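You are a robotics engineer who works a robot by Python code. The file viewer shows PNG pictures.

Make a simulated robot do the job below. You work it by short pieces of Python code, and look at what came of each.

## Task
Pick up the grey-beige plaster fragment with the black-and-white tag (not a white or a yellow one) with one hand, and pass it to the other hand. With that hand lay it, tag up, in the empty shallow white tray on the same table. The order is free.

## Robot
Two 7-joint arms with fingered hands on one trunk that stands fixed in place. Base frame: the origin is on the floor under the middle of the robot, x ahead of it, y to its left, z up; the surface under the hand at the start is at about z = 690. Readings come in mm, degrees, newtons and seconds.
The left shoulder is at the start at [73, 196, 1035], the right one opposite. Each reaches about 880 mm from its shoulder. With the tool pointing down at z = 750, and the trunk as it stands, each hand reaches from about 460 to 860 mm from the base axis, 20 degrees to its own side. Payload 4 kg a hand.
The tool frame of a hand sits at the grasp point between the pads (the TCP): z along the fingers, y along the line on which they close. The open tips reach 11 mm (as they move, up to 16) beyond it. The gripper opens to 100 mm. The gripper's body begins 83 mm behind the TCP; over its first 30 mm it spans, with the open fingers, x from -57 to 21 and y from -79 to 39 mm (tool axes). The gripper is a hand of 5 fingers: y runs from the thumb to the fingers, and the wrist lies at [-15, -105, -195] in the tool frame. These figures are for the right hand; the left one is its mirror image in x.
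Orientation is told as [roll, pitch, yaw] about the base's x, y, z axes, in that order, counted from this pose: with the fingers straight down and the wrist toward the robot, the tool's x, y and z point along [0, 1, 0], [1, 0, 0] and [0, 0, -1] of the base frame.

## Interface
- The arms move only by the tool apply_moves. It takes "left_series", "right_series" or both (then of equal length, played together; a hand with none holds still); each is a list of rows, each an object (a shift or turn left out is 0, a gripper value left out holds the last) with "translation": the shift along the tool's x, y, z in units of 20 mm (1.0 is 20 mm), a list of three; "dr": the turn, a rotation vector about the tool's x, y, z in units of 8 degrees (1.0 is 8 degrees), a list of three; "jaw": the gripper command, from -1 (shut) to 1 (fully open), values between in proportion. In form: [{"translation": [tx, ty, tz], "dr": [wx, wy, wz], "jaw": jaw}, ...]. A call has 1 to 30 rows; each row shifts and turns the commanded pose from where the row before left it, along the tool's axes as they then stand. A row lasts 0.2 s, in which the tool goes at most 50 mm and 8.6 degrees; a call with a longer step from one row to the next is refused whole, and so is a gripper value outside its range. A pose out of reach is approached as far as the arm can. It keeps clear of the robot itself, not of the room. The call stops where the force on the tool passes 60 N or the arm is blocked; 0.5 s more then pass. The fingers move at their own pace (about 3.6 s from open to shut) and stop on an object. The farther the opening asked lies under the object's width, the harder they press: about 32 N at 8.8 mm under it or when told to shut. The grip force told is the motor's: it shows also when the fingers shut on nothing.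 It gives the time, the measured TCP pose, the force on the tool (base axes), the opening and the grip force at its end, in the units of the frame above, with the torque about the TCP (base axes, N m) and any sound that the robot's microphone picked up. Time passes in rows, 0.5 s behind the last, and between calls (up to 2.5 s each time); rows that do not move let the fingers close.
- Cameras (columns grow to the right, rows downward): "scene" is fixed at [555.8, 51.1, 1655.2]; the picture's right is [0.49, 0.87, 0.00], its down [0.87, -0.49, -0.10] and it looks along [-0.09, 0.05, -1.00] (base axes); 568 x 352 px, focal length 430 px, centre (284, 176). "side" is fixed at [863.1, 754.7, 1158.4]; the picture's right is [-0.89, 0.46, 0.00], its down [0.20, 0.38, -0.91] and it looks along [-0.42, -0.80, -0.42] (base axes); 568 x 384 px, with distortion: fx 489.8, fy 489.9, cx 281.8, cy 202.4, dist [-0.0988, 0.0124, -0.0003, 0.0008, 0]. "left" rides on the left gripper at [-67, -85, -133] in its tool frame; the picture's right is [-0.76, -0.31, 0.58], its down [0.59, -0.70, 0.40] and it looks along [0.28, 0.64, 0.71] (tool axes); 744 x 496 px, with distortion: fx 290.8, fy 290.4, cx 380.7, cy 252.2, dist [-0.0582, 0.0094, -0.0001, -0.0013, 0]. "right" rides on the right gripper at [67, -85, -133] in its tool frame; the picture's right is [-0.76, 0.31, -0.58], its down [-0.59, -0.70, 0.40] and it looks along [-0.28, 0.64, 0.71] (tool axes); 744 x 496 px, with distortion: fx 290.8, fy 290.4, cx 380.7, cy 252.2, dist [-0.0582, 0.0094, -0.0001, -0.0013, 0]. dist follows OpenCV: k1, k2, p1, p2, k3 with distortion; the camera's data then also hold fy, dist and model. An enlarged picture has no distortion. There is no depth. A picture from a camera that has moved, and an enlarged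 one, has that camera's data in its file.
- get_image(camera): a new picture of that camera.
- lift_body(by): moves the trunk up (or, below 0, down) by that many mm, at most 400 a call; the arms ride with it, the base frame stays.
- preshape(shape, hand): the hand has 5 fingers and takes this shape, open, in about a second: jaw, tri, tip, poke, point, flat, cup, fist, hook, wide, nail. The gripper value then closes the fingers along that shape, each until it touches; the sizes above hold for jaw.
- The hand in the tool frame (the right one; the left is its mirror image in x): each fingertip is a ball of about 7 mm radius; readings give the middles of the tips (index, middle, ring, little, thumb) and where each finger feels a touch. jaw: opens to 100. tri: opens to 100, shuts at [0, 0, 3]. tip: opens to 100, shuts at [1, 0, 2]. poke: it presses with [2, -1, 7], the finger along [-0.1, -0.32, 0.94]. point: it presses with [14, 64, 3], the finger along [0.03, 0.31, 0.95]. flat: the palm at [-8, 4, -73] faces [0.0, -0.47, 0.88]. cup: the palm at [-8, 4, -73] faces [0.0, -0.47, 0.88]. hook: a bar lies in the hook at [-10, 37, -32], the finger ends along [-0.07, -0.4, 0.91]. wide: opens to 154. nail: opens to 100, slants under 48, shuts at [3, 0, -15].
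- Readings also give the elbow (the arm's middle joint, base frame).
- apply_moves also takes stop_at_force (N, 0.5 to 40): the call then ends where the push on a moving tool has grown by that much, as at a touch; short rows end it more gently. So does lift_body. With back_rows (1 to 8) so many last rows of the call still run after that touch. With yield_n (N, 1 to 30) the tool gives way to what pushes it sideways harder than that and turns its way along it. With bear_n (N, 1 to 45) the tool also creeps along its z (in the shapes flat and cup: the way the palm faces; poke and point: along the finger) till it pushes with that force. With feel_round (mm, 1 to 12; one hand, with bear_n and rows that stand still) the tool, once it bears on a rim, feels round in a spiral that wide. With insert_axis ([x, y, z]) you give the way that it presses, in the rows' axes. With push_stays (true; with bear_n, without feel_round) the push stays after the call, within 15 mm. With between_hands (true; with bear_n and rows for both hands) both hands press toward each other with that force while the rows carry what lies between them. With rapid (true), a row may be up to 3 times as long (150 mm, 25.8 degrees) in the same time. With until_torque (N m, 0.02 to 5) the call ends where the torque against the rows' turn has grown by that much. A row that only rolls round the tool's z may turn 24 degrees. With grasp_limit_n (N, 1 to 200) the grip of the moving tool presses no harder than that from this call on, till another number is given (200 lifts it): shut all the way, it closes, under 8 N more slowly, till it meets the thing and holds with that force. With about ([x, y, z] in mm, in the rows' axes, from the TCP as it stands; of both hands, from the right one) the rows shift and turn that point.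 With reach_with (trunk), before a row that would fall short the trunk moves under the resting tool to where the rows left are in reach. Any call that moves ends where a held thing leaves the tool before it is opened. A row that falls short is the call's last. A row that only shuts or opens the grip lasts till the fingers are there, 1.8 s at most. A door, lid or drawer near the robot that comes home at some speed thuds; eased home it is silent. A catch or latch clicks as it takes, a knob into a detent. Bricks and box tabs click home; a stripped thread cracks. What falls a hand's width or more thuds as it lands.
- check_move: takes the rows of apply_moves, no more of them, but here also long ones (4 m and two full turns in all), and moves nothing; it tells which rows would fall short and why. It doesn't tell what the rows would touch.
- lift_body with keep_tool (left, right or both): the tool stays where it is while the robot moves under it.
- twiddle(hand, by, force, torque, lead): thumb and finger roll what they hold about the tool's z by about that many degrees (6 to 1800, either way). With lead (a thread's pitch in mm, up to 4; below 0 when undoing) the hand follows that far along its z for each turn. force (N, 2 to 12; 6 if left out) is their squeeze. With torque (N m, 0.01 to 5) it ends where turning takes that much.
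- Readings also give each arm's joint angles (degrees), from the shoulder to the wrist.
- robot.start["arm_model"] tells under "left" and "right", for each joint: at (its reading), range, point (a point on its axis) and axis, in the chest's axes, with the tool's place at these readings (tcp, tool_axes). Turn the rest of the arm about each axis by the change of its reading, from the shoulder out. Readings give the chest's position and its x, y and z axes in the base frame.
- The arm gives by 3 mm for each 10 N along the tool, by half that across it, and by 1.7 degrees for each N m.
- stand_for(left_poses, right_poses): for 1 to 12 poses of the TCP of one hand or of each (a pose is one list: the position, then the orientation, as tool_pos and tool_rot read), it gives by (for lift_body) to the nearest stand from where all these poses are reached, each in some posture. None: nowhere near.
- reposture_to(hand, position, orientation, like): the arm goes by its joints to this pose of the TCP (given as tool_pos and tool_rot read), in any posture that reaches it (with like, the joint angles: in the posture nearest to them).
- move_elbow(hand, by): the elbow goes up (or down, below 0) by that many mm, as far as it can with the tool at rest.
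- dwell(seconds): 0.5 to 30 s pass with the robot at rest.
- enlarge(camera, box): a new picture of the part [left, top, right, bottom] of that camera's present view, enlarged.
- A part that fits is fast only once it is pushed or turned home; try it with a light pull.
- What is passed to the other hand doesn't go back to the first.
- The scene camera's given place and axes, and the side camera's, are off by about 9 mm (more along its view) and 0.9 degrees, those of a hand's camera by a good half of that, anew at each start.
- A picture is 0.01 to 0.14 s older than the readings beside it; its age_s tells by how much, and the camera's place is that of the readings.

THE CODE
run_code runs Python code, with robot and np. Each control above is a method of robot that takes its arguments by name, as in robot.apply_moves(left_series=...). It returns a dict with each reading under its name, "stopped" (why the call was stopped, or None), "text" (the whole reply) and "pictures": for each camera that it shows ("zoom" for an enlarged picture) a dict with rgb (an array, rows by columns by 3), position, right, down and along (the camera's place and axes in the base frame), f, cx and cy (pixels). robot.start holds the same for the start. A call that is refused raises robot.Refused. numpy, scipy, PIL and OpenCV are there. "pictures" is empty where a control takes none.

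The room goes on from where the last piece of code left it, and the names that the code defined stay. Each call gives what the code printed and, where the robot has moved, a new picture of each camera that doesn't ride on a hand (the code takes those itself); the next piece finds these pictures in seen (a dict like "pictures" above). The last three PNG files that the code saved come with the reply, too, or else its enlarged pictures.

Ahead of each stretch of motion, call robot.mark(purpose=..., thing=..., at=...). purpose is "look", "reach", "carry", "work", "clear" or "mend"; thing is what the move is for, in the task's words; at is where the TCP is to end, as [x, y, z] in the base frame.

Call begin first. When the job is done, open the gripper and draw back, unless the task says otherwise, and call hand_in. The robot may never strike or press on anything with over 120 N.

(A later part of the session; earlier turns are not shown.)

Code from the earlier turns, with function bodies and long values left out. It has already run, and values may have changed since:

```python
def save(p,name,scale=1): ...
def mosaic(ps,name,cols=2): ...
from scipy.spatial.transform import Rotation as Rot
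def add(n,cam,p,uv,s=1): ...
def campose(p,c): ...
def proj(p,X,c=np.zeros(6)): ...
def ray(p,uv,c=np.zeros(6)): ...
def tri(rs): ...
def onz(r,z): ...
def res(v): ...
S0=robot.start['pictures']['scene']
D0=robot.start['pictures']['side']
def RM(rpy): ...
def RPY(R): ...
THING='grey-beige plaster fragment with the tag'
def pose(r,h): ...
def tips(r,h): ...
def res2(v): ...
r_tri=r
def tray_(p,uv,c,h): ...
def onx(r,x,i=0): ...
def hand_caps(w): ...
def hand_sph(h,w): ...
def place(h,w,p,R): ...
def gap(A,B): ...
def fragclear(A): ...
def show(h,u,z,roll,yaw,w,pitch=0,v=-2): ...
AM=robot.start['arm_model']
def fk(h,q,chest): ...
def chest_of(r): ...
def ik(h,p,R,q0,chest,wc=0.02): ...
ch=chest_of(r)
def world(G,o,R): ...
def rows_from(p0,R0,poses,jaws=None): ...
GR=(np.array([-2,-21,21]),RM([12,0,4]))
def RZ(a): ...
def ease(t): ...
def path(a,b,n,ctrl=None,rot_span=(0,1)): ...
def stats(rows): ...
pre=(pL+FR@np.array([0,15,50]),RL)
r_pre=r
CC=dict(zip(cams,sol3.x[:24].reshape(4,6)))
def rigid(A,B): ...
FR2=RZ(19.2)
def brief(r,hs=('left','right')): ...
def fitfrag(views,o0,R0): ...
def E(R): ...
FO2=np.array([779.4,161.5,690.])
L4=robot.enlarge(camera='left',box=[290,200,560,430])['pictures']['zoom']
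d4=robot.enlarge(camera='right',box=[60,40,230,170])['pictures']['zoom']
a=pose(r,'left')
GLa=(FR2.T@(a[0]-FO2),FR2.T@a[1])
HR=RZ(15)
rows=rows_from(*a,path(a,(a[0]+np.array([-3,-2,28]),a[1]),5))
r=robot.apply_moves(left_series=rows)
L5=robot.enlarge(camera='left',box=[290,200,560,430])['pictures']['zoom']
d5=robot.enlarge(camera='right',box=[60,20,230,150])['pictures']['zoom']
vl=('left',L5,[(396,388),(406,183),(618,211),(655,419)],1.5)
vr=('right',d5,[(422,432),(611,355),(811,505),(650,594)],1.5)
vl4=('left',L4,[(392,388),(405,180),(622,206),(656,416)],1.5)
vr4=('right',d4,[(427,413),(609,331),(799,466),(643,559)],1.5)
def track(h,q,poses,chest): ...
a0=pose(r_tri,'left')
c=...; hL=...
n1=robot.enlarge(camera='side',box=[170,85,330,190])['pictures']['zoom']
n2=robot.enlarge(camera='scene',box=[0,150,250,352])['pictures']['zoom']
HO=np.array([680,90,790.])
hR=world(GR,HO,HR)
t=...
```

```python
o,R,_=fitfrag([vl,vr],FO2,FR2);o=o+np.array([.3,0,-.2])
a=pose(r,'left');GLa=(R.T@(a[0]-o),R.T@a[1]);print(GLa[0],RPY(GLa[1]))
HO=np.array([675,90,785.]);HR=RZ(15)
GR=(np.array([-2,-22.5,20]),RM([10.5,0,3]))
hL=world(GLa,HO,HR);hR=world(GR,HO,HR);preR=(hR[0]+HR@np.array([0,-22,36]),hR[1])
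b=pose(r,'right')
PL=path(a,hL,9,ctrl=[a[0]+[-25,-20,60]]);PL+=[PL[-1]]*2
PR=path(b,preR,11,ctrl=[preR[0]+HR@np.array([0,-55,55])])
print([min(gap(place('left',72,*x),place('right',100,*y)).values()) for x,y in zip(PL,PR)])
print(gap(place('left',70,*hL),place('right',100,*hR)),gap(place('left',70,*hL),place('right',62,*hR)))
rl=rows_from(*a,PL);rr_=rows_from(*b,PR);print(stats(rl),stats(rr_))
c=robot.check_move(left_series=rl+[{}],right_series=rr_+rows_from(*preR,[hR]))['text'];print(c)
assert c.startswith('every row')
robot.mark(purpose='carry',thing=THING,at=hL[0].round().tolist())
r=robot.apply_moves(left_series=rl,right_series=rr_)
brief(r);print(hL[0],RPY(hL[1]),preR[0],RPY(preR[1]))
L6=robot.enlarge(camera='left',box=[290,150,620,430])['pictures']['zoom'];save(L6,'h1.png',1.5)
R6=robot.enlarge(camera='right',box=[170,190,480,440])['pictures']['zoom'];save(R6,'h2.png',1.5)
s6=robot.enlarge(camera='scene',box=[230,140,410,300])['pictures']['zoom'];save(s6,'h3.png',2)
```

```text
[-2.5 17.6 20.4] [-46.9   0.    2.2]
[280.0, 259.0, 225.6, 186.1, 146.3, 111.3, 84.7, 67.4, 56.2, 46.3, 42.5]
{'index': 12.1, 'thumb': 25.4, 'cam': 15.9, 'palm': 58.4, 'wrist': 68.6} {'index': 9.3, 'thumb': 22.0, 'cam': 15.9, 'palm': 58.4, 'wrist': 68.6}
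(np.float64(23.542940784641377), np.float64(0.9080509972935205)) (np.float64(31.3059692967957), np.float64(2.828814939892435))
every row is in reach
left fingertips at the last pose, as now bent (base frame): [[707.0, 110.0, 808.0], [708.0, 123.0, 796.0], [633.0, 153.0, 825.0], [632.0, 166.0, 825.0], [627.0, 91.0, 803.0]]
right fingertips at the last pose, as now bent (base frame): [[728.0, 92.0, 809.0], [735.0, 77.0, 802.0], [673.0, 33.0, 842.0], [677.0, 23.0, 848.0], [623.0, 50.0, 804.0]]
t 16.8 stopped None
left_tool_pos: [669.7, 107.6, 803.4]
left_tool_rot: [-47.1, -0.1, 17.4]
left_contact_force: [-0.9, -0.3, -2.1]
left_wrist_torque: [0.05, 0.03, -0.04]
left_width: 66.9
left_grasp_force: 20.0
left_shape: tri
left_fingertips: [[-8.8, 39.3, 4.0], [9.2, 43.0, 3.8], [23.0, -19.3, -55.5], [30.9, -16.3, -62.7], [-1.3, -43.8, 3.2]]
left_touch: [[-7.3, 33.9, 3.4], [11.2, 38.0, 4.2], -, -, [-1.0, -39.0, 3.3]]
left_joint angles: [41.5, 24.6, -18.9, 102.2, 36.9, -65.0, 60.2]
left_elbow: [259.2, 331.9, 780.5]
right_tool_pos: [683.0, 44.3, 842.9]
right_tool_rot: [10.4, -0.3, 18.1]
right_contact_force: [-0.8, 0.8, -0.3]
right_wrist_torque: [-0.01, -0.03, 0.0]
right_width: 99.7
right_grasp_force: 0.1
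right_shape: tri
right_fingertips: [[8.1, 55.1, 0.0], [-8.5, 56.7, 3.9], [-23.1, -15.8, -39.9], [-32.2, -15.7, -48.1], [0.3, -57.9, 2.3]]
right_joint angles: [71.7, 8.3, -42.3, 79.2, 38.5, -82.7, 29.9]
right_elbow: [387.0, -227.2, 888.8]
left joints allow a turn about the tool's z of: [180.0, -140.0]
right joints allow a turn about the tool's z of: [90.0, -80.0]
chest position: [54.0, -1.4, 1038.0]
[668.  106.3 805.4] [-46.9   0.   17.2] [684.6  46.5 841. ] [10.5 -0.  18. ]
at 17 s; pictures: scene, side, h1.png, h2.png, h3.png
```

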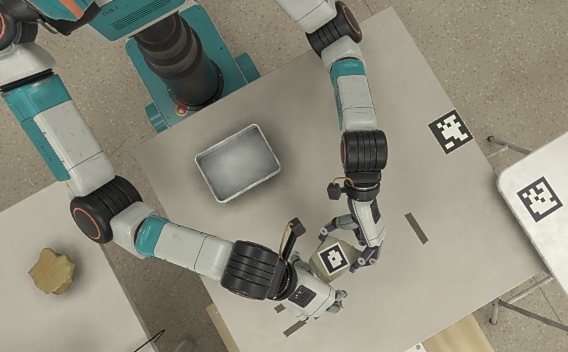

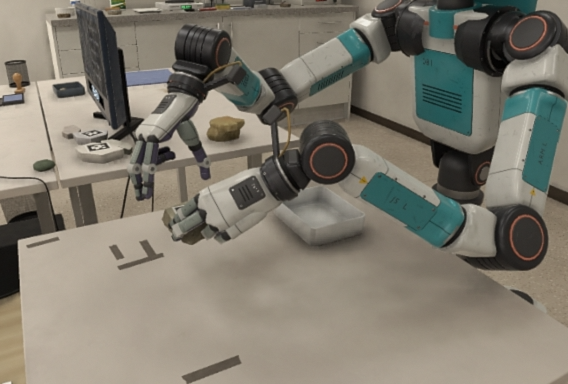

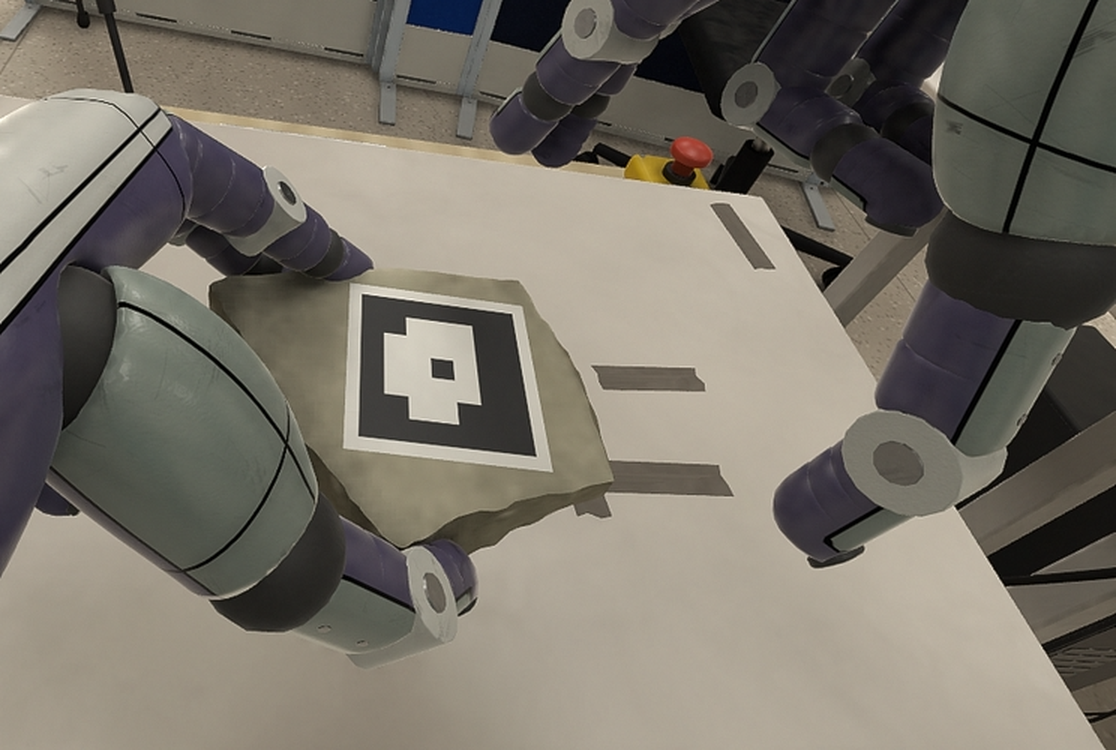

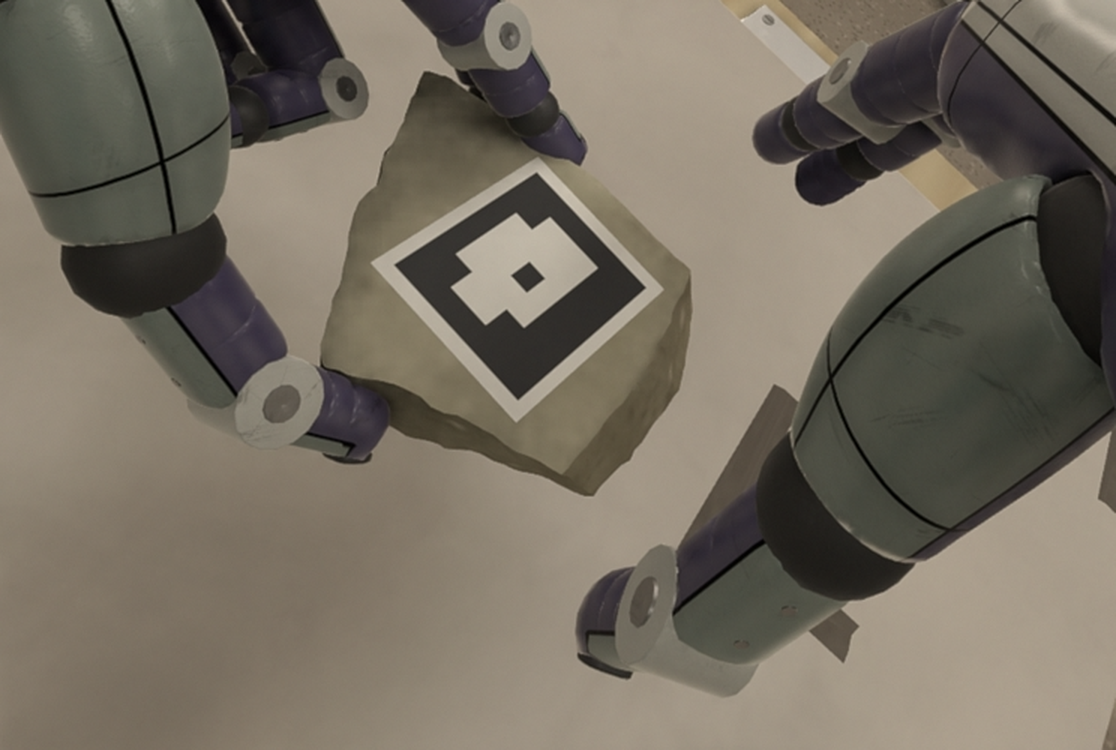

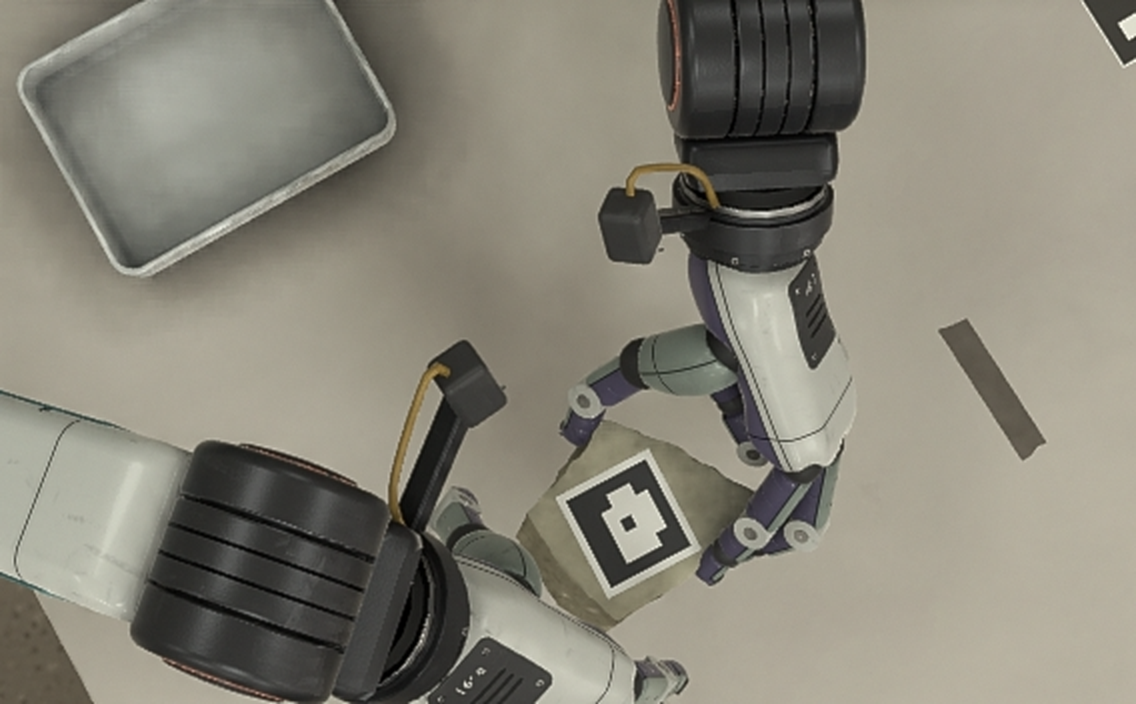

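```python
vl=('left',L6,[(343,448),(351,283),(522,306),(553,473)],1.5);vr=('right',R6,[(371,263),(538,157),(664,289),(516,423)],1.5);vs=('scene',s6,[(648,449),(701,548),(608,598),(556,498)],2)
for vv in ([vl],[vr],[vl,vr],[vl,vr,vs]):
    o,R,e=fitfrag(vv,HO,HR);print(o,E(R),e)
T=tips(r,'right');print(proj(L6,T[[0,1,4]],CC['left'])*1.5,'seen (518,127),(555,141),(826,507)')
T2=tips(r,'left');print(proj(R6,T2[[0,4]],CC['right'])*1.5,'seen (562,155),(350,420)')
print((T2-o)@R);print((T-o)@R)
print('camR',tri([ray(s6,np.array((467,383))/2,CC['scene']),ray(seen['side'],(246,78),CC['side'])]),pose(r,'right')[0]+pose(r,'right')[1]@np.array([71,-94,-146]))
dd=robot.enlarge(camera='side',box=[130,30,380,250])['pictures']['zoom'];save(dd,'h1.png',2)
```

```text
[674.4  90.9 784.2] [ 0.2  0.3 15.1] [ 0.1  0.3 -0.2 -0.3  0.3  0.4 -0.1 -0.4]
[675.5  88.4 782.6] [ 0.  -0.1 15.3] [-0.2  0.3  0.2 -0.2 -0.1  0.3  0.1 -0.4]
[677.5  89.1 780.6] [-0.5 -1.2 15.2] [ 3.   1.9  2.5  1.4  0.9  1.3 -1.2  0.2  0.6 -0.6  0.2 -1.2 -1.  -1.6 -0.8 -3. ]
[676.9  89.3 781.1] [-0.4 -0.9 15.2] [ 3.   2.   2.3  1.4  1.1  1.3 -0.6  0.3 -0.6 -1.  -0.6 -1.5 -1.5 -1.7 -1.5 -2.9 -0.3  1.7 -0.3  2.6 -0.3  2.2 -0.5  1.6]
[[521.1 132.6]
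 [557.3 146. ]
 [825.7 510.3]] seen (518,127),(555,141),(826,507)
[[556.5 143.4]
 [347.6 404.4]] seen (562,155),(350,420)
[[ 37.9  12.   25.6]
 [ 40.9  24.6  12.6]
 [-22.9  74.8  44.1]
 [-20.3  85.6  43.3]
 [-45.4  14.6  21.8]]
[[ 49.7 -34.7  62.5]
 [ 52.  -50.2  55.5]
 [-18.8 -76.4  96.5]
 [-18.2 -86.8 102.9]
 [-62.8 -47.6  59.9]]
camR (array([571.3,  58.1, 998.1]), [6.9, 6.9]) [579.4  56.2 998.8]
at 17 s; pictures: h1.png
```

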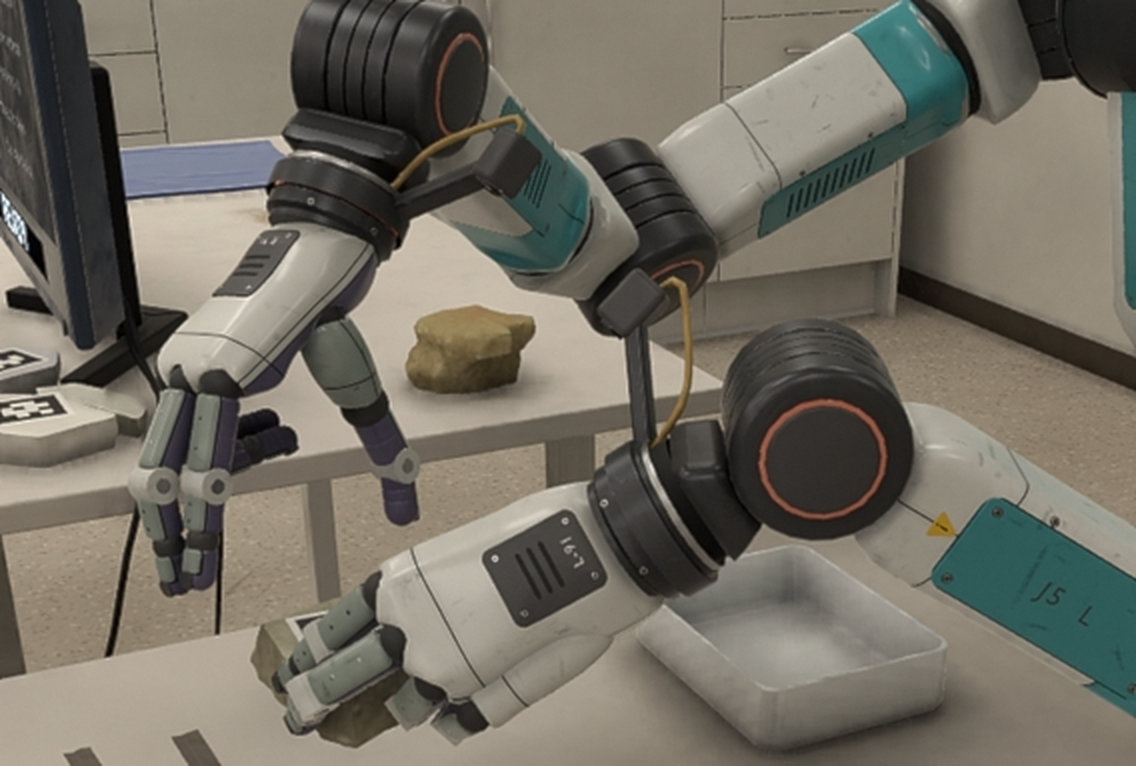

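```python
HO=np.array([675,89.3,783.]);HR=RZ(15.2)
GR=(np.array([-2,-21.5,20]),RM([10.5,0,3]))
hR=world(GR,HO,HR);b=pose(r,'right')
PR=path(b,hR,6)
rows=rows_from(*b,PR,[None,None,.9,.8,.7,.7])
robot.mark(purpose='reach',thing=THING,at=hR[0].round().tolist())
r=robot.apply_moves(right_series=rows,stop_at_force=4)
brief(r);print(hR[0],RPY(hR[1]));print((tips(r,'right')-HO)@HR)
L7=robot.enlarge(camera='left',box=[290,150,620,430])['pictures']['zoom'];save(L7,'h1.png',1.5)
R7=robot.enlarge(camera='right',box=[190,170,500,420])['pictures']['zoom'];save(R7,'h2.png',1.5)
s7=robot.enlarge(camera='side',box=[140,150,290,260])['pictures']['zoom'];save(s7,'h3.png',2)
```

```text
t 19.1 stopped stopped in row 5 (right hand): the force on the tool changed by as much as was asked; the commanded pose now lies on the row's line, as far along as the tool got
left_tool_pos: [668.3, 108.5, 804.1]
left_tool_rot: [-47.1, -0.1, 17.5]
left_contact_force: [-0.9, -0.2, -1.9]
left_wrist_torque: [0.01, 0.03, 0.01]
left_width: 66.8
left_grasp_force: 20.1
left_shape: tri
left_fingertips: [[-8.8, 39.3, 4.0], [9.2, 43.0, 3.8], [23.0, -19.3, -55.5], [32.0, -17.5, -62.9], [-0.5, -43.5, 2.6]]
left_touch: [[-7.1, 35.1, 2.2], [10.7, 39.2, 4.2], -, -, [-0.9, -38.9, 2.8]]
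left_joint angles: [41.4, 24.7, -18.8, 102.2, 37.0, -64.8, 60.1]
left_elbow: [258.8, 331.2, 780.5]
right_tool_pos: [678.7, 63.0, 813.5]
right_tool_rot: [10.7, -0.1, 18.1]
right_contact_force: [0.4, -0.3, 0.7]
right_wrist_torque: [0.0, -0.01, 0.02]
right_width: 86.9
right_grasp_force: 0.0
right_shape: tri
right_fingertips: [[8.0, 49.6, 1.7], [-8.4, 50.4, 3.7], [-24.4, -17.0, -40.8], [-32.7, -15.8, -50.3], [0.5, -51.5, 3.2]]
right_joint angles: [69.3, 6.6, -43.8, 77.7, 36.4, -79.9, 30.7]
right_elbow: [379.4, -215.0, 876.7]
right joints allow a turn about the tool's z of: [90.0, -80.0]
chest position: [54.1, -1.3, 1038.0]
stopped in row 5 (right hand): the force on the tool changed by as much as was asked; the commanded pose now lies on the row's line, as far along as the tool got
[678.7  68.  803. ] [10.5  0.  18.2]
[[ 45.8 -15.7  30.4]
 [ 47.4 -31.4  25.4]
 [-18.8 -58.7  66. ]
 [-17.1 -68.6  73.8]
 [-54.8 -27.9  27.4]]
at 19 s; pictures: scene, side, h1.png, h2.png, h3.png
```

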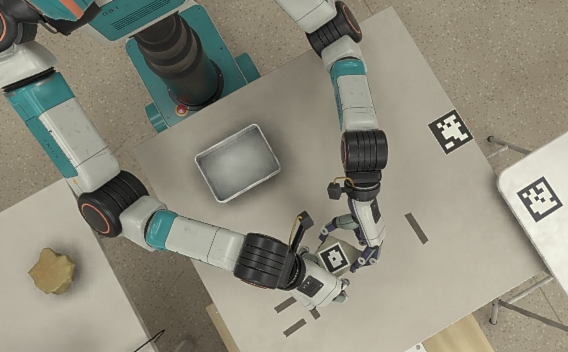

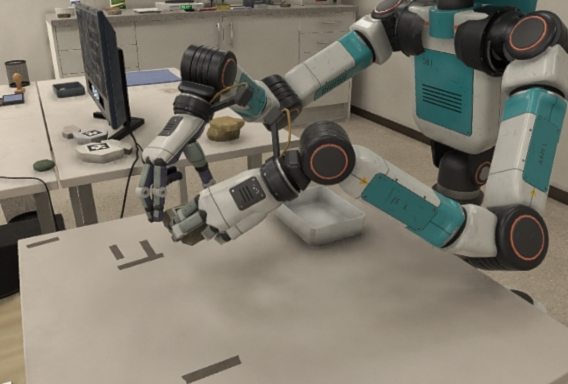

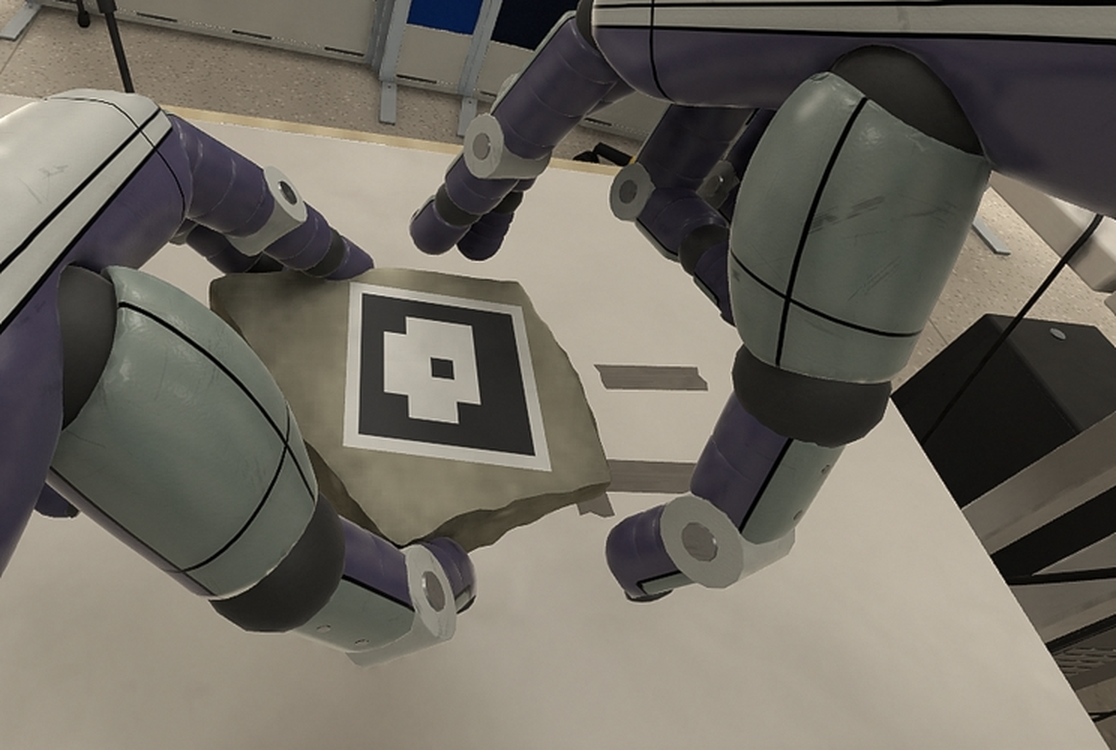

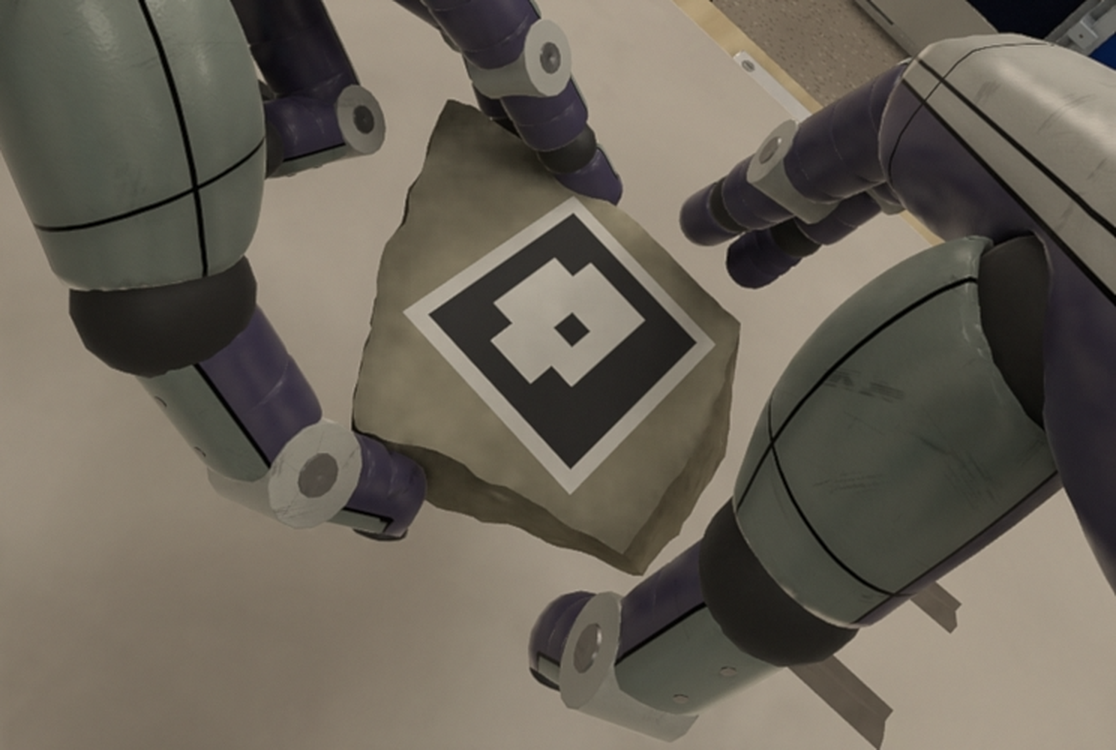

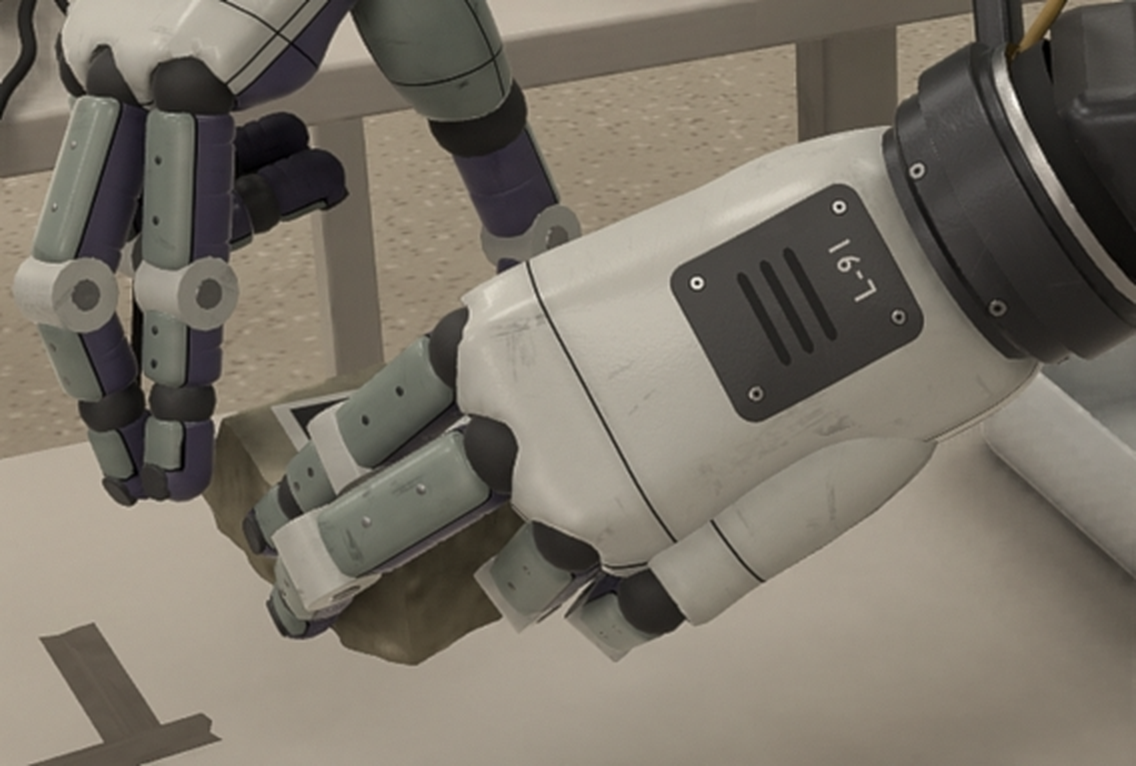

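```python
s8=robot.enlarge(camera='scene',box=[230,160,400,315])['pictures']['zoom'];save(s8,'h1.png',2)
d8=robot.enlarge(camera='side',box=[150,30,370,200])['pictures']['zoom'];save(d8,'h2.png',2)
vl=('left',L7,[(342,446),(351,282),(521,305),(551,472)],1.5);vr=('right',R7,[(403,313),(575,196),(716,345),(570,494)],1.5)
for vv in ([vl],[vr]):
    o,R,e=fitfrag(vv,HO,HR);print(o,E(R),e)
print(gap(place('left',70,*pose(r,'left')),place('right',87,*pose(r,'right'))),gap(place('left',70,*pose(r,'left')),place('right',87,*hR)))
print(r['text'])
```

```text
[676.4  92.  781.8] [ 0.2 -0.  15. ] [ 0.1  0.4 -0.3 -0.4  0.4  0.6 -0.2 -0.6]
[675.8  90.4 781.8] [ 0.3 -0.1 15.1] [ 0.2 -0.1 -0.1  0.1  0.1 -0.2 -0.1  0.2]
{'index': 16.1, 'thumb': 30.7, 'cam': 24.8, 'palm': 70.2, 'wrist': 78.8} {'index': 11.2, 'thumb': 25.1, 'cam': 18.0, 'palm': 59.6, 'wrist': 70.7}
time: 19.1
left_tool_pos: [668.3, 108.5, 804.1]
left_tool_rot: [-47.1, -0.1, 17.5]
left_contact_force: [-0.9, -0.2, -1.9]
left_wrist_torque: [0.01, 0.03, 0.01]
left_width: 66.8
left_grasp_force: 20.1
left_shape: tri
left_fingertips: [[-8.8, 39.3, 4.0], [9.2, 43.0, 3.8], [23.0, -19.3, -55.5], [32.0, -17.5, -62.9], [-0.5, -43.5, 2.6]]
left_touch: [[-7.1, 35.1, 2.2], [10.7, 39.2, 4.2], -, -, [-0.9, -38.9, 2.8]]
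left_joint angles: [41.4, 24.7, -18.8, 102.2, 37.0, -64.8, 60.1]
left_elbow: [258.8, 331.2, 780.5]
right_tool_pos: [678.7, 63.0, 813.5]
right_tool_rot: [10.7, -0.1, 18.1]
right_contact_force: [0.4, -0.3, 0.7]
right_wrist_torque: [0.0, -0.01, 0.02]
right_width: 86.9
right_grasp_force: 0.0
right_shape: tri
right_fingertips: [[8.0, 49.6, 1.7], [-8.4, 50.4, 3.7], [-24.4, -17.0, -40.8], [-32.7, -15.8, -50.3], [0.5, -51.5, 3.2]]
right_joint angles: [69.3, 6.6, -43.8, 77.7, 36.4, -79.9, 30.7]
right_elbow: [379.4, -215.0, 876.7]
right joints allow a turn about the tool's z of: [90.0, -80.0]
trunk travel left (down, up): [-235.0, 511.0]
chest position: [54.1, -1.3, 1038.0]
chest axes: [[0.9838, -0.0001, -0.1794], [0.0001, 1.0, -0.0002], [0.1794, 0.0001, 0.9838]]
stopped in row 5 (right hand): the force on the tool changed by as much as was asked; the commanded pose now lies on the row's line, as far along as the tool got
at 19 s; pictures: h1.png, h2.png
```

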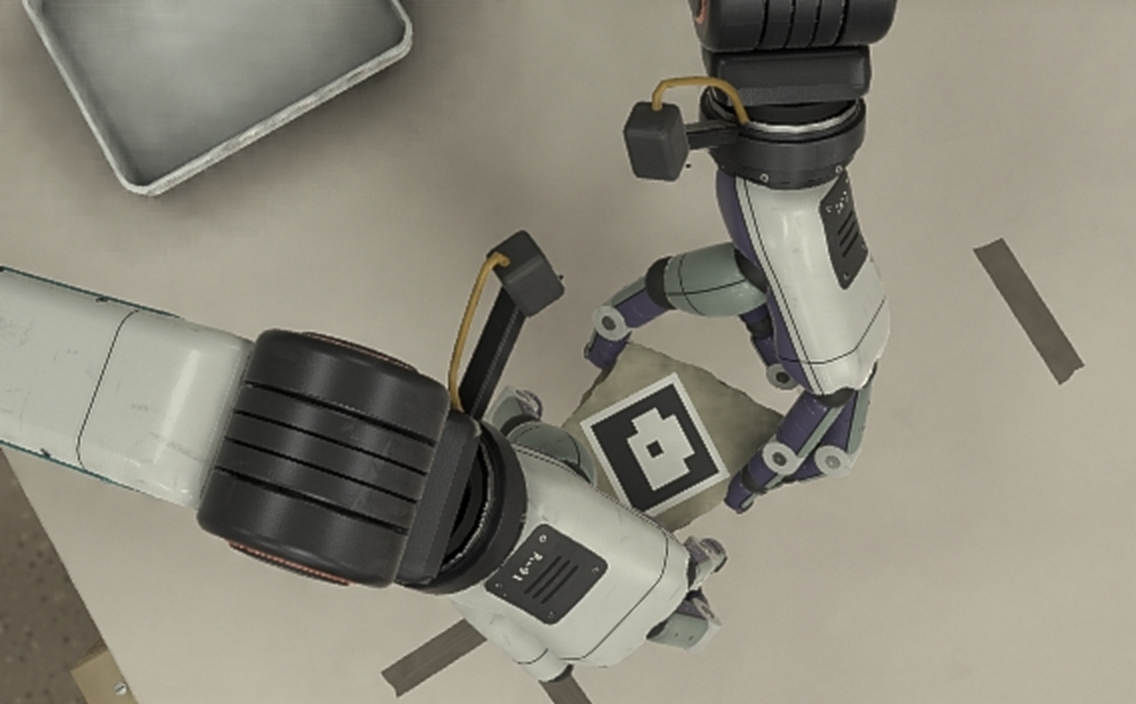

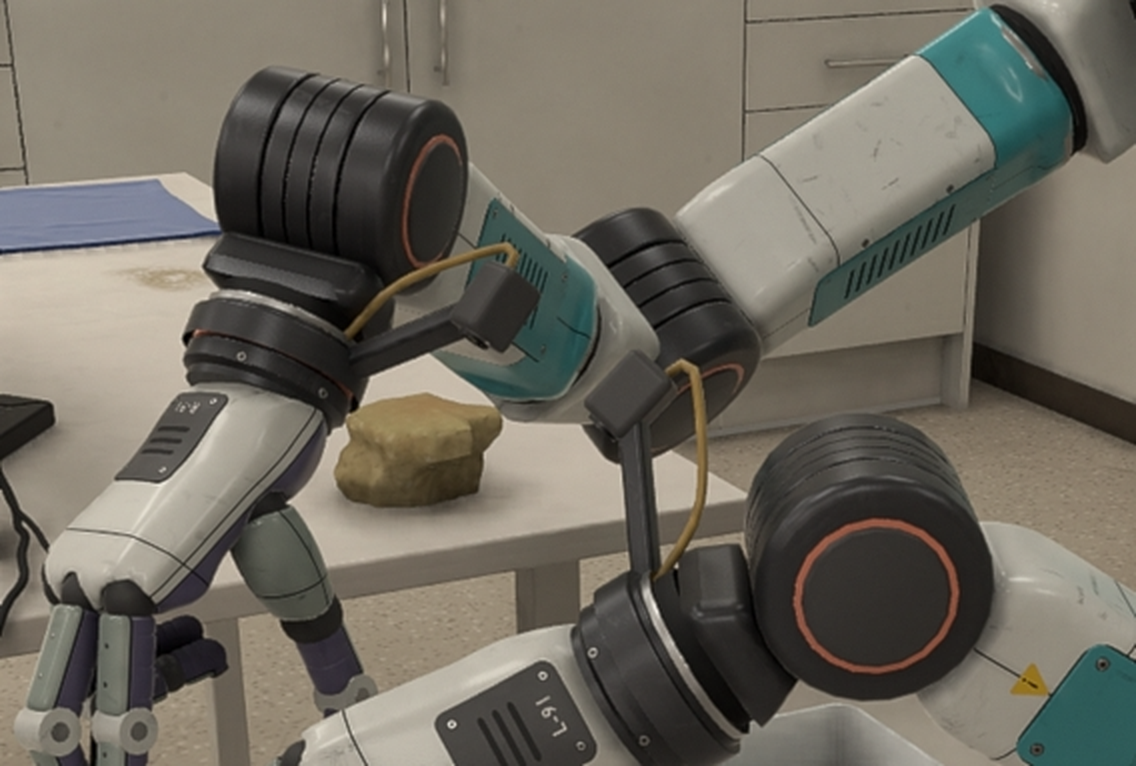

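```python
HO=np.array([675.7,90.4,782.2]);HR=RZ(15.1)
hR=world(GR,HO,HR);b=pose(r,'right')
rows=rows_from(*b,path(b,hR,3))
robot.mark(purpose='reach',thing=THING,at=hR[0].round().tolist())
r=robot.apply_moves(right_series=rows,stop_at_force=8)
brief(r,('right','left_contact'));print(hR[0],RPY(hR[1]));print((tips(r,'right')-HO)@HR)
if r['stopped'] is None and np.linalg.norm(pose(r,'right')[0]-hR[0])<3.5:
    r=robot.apply_moves(right_series=[{'jaw':-1}],grasp_limit_n=22)
    brief(r);print((tips(r,'right')-HO)@HR)
L8=robot.enlarge(camera='left',box=[290,150,620,430])['pictures']['zoom'];save(L8,'h1.png',1.5)
R8=robot.enlarge(camera='right',box=[190,170,500,420])['pictures']['zoom'];save(R8,'h2.png',1.5)
s8=robot.enlarge(camera='side',box=[130,165,250,255])['pictures']['zoom'];save(s8,'h3.png',2)
```

```text
t 20.2 stopped None
left_contact_force: [0.5, -0.3, -2.1]
right_tool_pos: [680.5, 69.2, 802.1]
right_tool_rot: [10.4, 0.5, 18.1]
right_contact_force: [-0.3, -0.2, 0.5]
right_wrist_torque: [-0.02, 0.04, 0.03]
right_width: 85.7
right_grasp_force: 0.1
right_shape: tri
right_fingertips: [[8.0, 49.6, 1.7], [-8.4, 50.4, 3.7], [-24.4, -17.0, -40.8], [-32.8, -16.2, -48.5], [0.5, -51.5, 3.2]]
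right_joint angles: [69.0, 5.7, -44.5, 76.2, 35.6, -79.0, 30.7]
right_elbow: [378.6, -207.2, 874.6]
right joints allow a turn about the tool's z of: [90.0, -70.0]
chest position: [54.0, -1.3, 1038.0]
[679.4  69.1 802.2] [10.5  0.  18.1]
[[ 48.2 -11.   19.2]
 [ 49.8 -26.7  14.3]
 [-15.9 -53.9  55.8]
 [-14.6 -63.5  61.8]
 [-52.4 -23.3  17.3]]
t 22.1 stopped None
left_tool_pos: [669.5, 108.8, 804.3]
left_tool_rot: [-47.1, 0.0, 17.5]
left_contact_force: [-0.4, 0.3, -2.9]
left_mean force: [-0.36, 0.42, -2.15]
left_wrist_torque: [0.05, 0.04, 0.05]
left_width: 66.8
left_grasp_force: 20.1
left_shape: tri
left_fingertips: [[-8.8, 39.3, 4.0], [9.2, 43.0, 3.8], [23.0, -19.3, -55.5], [32.0, -17.5, -62.9], [-0.5, -43.5, 2.6]]
left_touch: [[-7.0, 35.3, 2.1], [10.1, 38.6, 4.1], -, -, [-0.9, -38.2, 3.3]]
left_joint angles: [41.5, 24.7, -18.8, 102.1, 37.1, -65.0, 60.1]
left_elbow: [261.1, 330.4, 779.7]
right_tool_pos: [680.7, 69.3, 802.5]
right_tool_rot: [10.3, 0.3, 18.0]
right_contact_force: [1.0, -0.7, 1.8]
right_mean force: [0.33, -0.28, 0.2]
right_wrist_torque: [0.0, -0.07, -0.02]
right_width: 58.3
right_grasp_force: 22.2
right_shape: tri
right_fingertips: [[8.0, 37.9, 4.6], [-9.0, 35.0, 3.9], [-22.3, -19.0, -47.0], [-30.8, -17.5, -57.0], [0.5, -39.7, 2.9]]
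right_touch: [[9.4, 33.5, 5.0], [-8.7, 30.8, 4.8], -, -, [0.9, -34.1, 3.8]]
right_joint angles: [69.0, 5.7, -44.4, 76.3, 35.5, -78.9, 30.8]
right_elbow: [378.6, -207.2, 874.6]
right joints allow a turn about the tool's z of: [90.0, -70.0]
chest position: [54.0, -1.3, 1038.0]
[[ 36.7 -11.1  17. ]
 [ 34.7 -28.1  14.7]
 [-17.9 -52.9  62.7]
 [-15.8 -63.   71. ]
 [-40.4 -22.7  17.7]]
at 22 s; pictures: scene, side, h1.png, h2.png, h3.png
```

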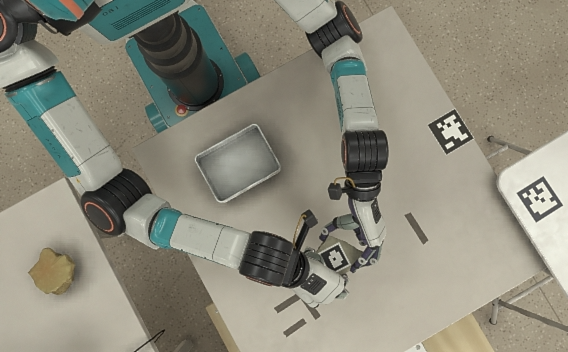

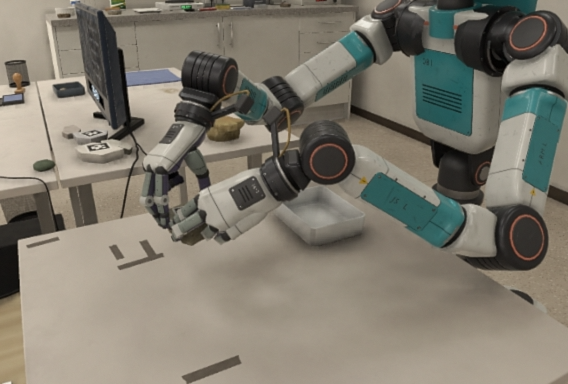

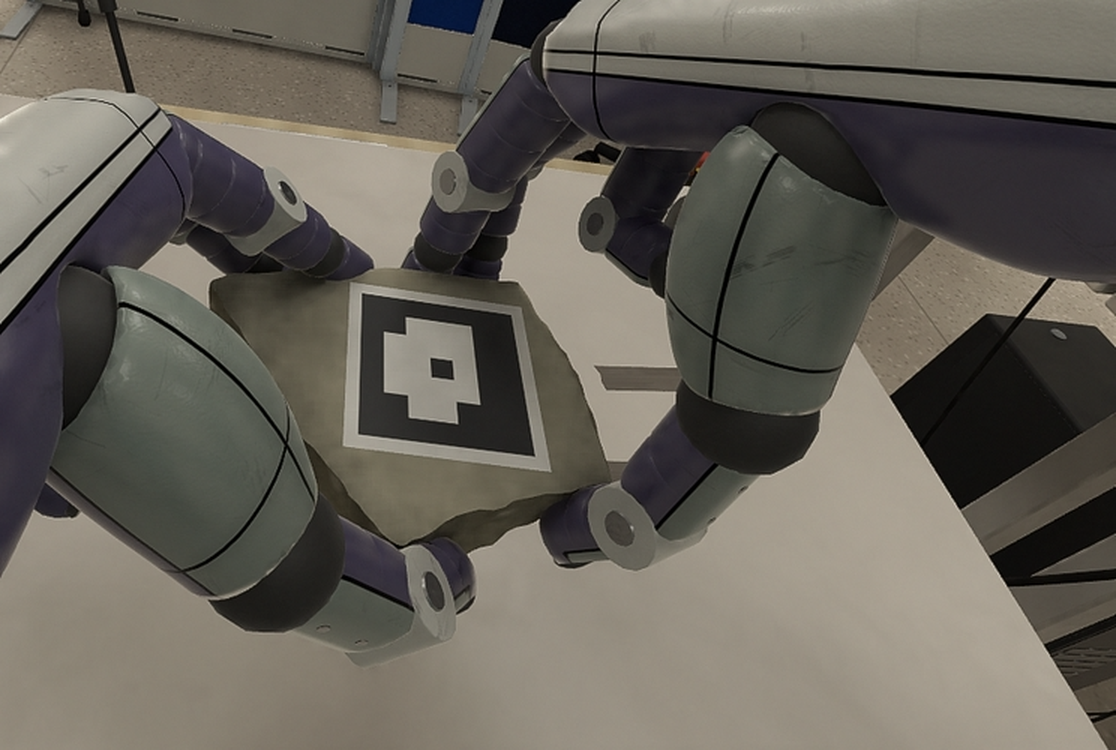

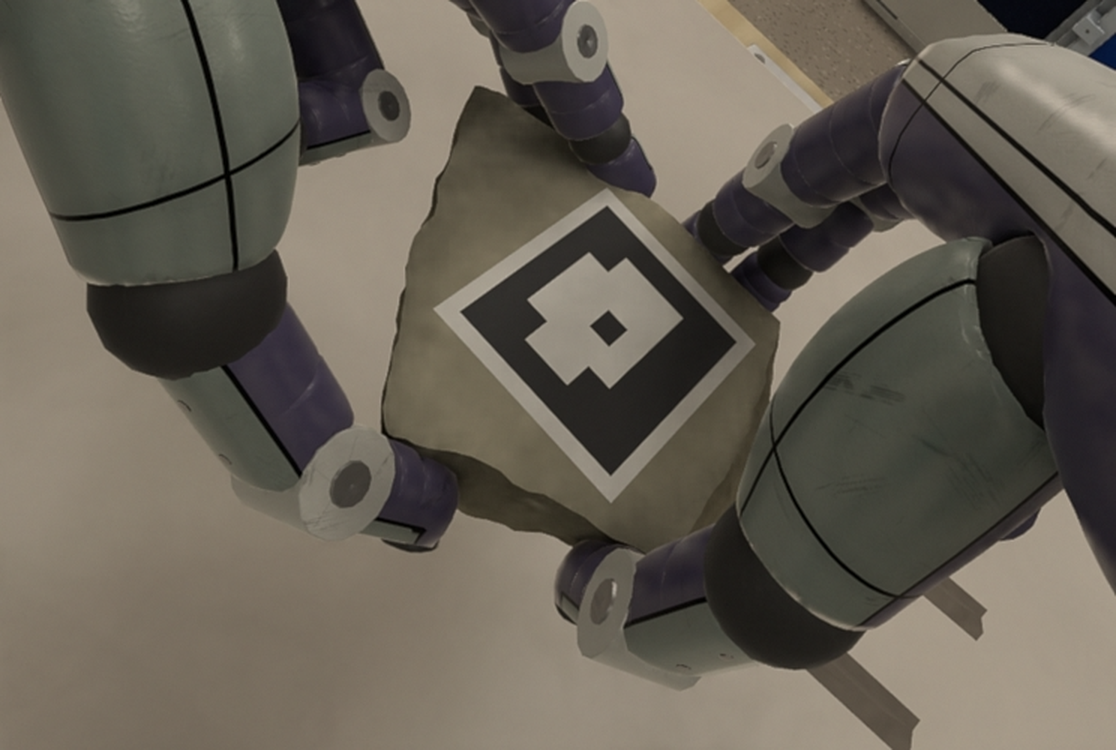

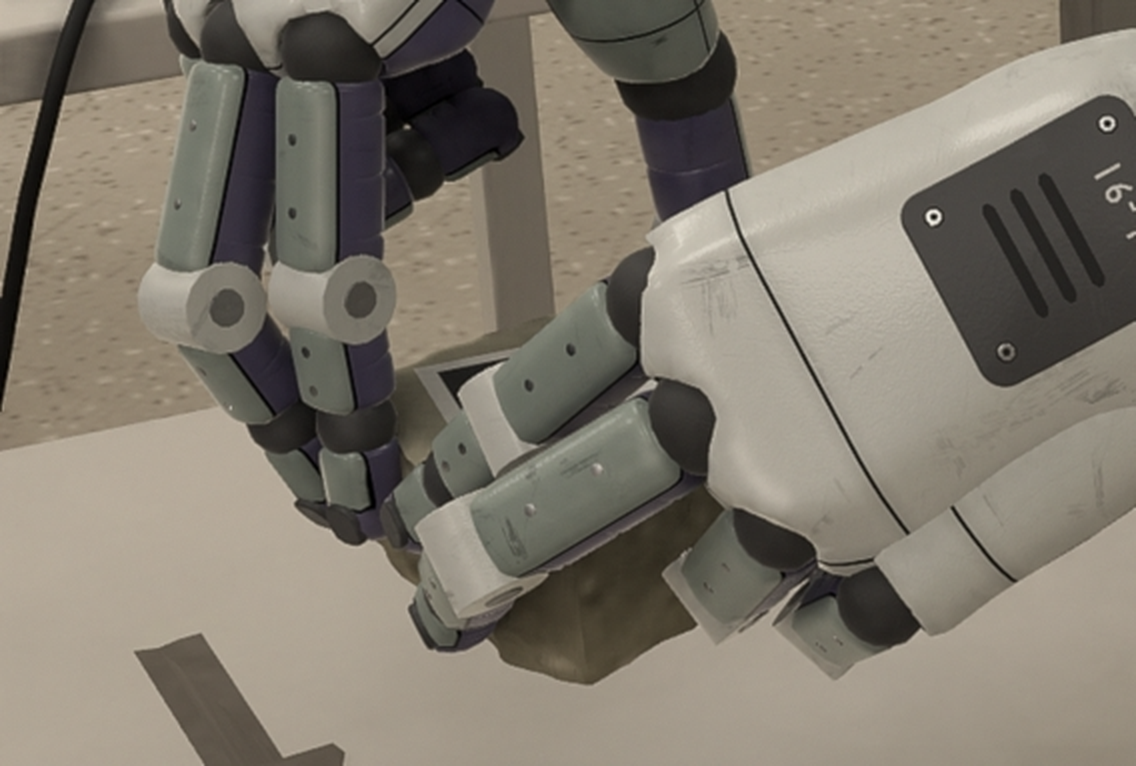

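```python
a=pose(r,'left')
outL=(a[0]+np.array([-35,150,60]),RM([-35,0,12]))
PL=path(a,outL,9,ctrl=[a[0]-a[1][:,2]*75],rot_span=(.35,1))
rows=[{'jaw':1.0}]+rows_from(*a,PL)
print(stats(rows[1:]),track('left',r['left_joint angles'],PL,ch)[-1][1][3])
c=robot.check_move(left_series=rows)['text'];assert c.startswith('every row'),c
robot.mark(purpose='clear',thing=THING,at=outL[0].round().tolist())
r=robot.apply_moves(left_series=rows)
brief(r)
L9=robot.get_image(camera='left')['pictures']['left'];save(L9,'h1.png',1.5)
R9=robot.enlarge(camera='right',box=[190,170,500,420])['pictures']['zoom'];save(R9,'h2.png',1.5)
s9=robot.enlarge(camera='side',box=[125,140,250,250])['pictures']['zoom'];save(s9,'h3.png',2)
```

```text
(np.float64(27.560817202957395), np.float64(3.3018416303633216)) [245.5 425.  844.9]
t 25.7 stopped None
left_tool_pos: [634.3, 259.2, 865.3]
left_tool_rot: [-34.7, -0.2, 12.1]
left_contact_force: [-0.1, -0.5, -0.2]
left_wrist_torque: [-0.05, -0.01, 0.04]
left_width: 99.9
left_grasp_force: 0.0
left_shape: tri
left_fingertips: [[-9.0, 54.9, 0.5], [8.4, 57.8, 4.0], [22.9, -17.3, -40.7], [34.0, -15.7, -48.0], [-0.3, -57.8, 3.0]]
left_joint angles: [45.8, 42.8, -10.3, 102.6, 57.2, -77.2, 44.9]
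left_elbow: [244.7, 425.0, 845.4]
right_tool_pos: [680.5, 69.3, 801.7]
right_tool_rot: [10.4, 0.5, 18.1]
right_contact_force: [-0.5, -0.5, -0.6]
right_wrist_torque: [-0.04, 0.01, -0.01]
right_width: 57.4
right_grasp_force: 21.9
right_shape: tri
right_fingertips: [[8.0, 37.9, 4.6], [-8.3, 36.0, 4.5], [-22.3, -20.1, -54.5], [-31.6, -16.9, -62.9], [-0.2, -38.7, 4.4]]
right_touch: [[10.2, 34.0, 5.1], [-8.0, 31.0, 5.1], -, -, [1.0, -34.9, 3.8]]
right_joint angles: [69.0, 5.7, -44.5, 76.2, 35.6, -79.0, 30.7]
right_elbow: [378.6, -207.2, 874.6]
left joints allow a turn about the tool's z of: [130.0, -160.0]
chest position: [53.9, -1.2, 1038.0]
at 26 s; pictures: scene, side, h1.png, h2.png, h3.png
```

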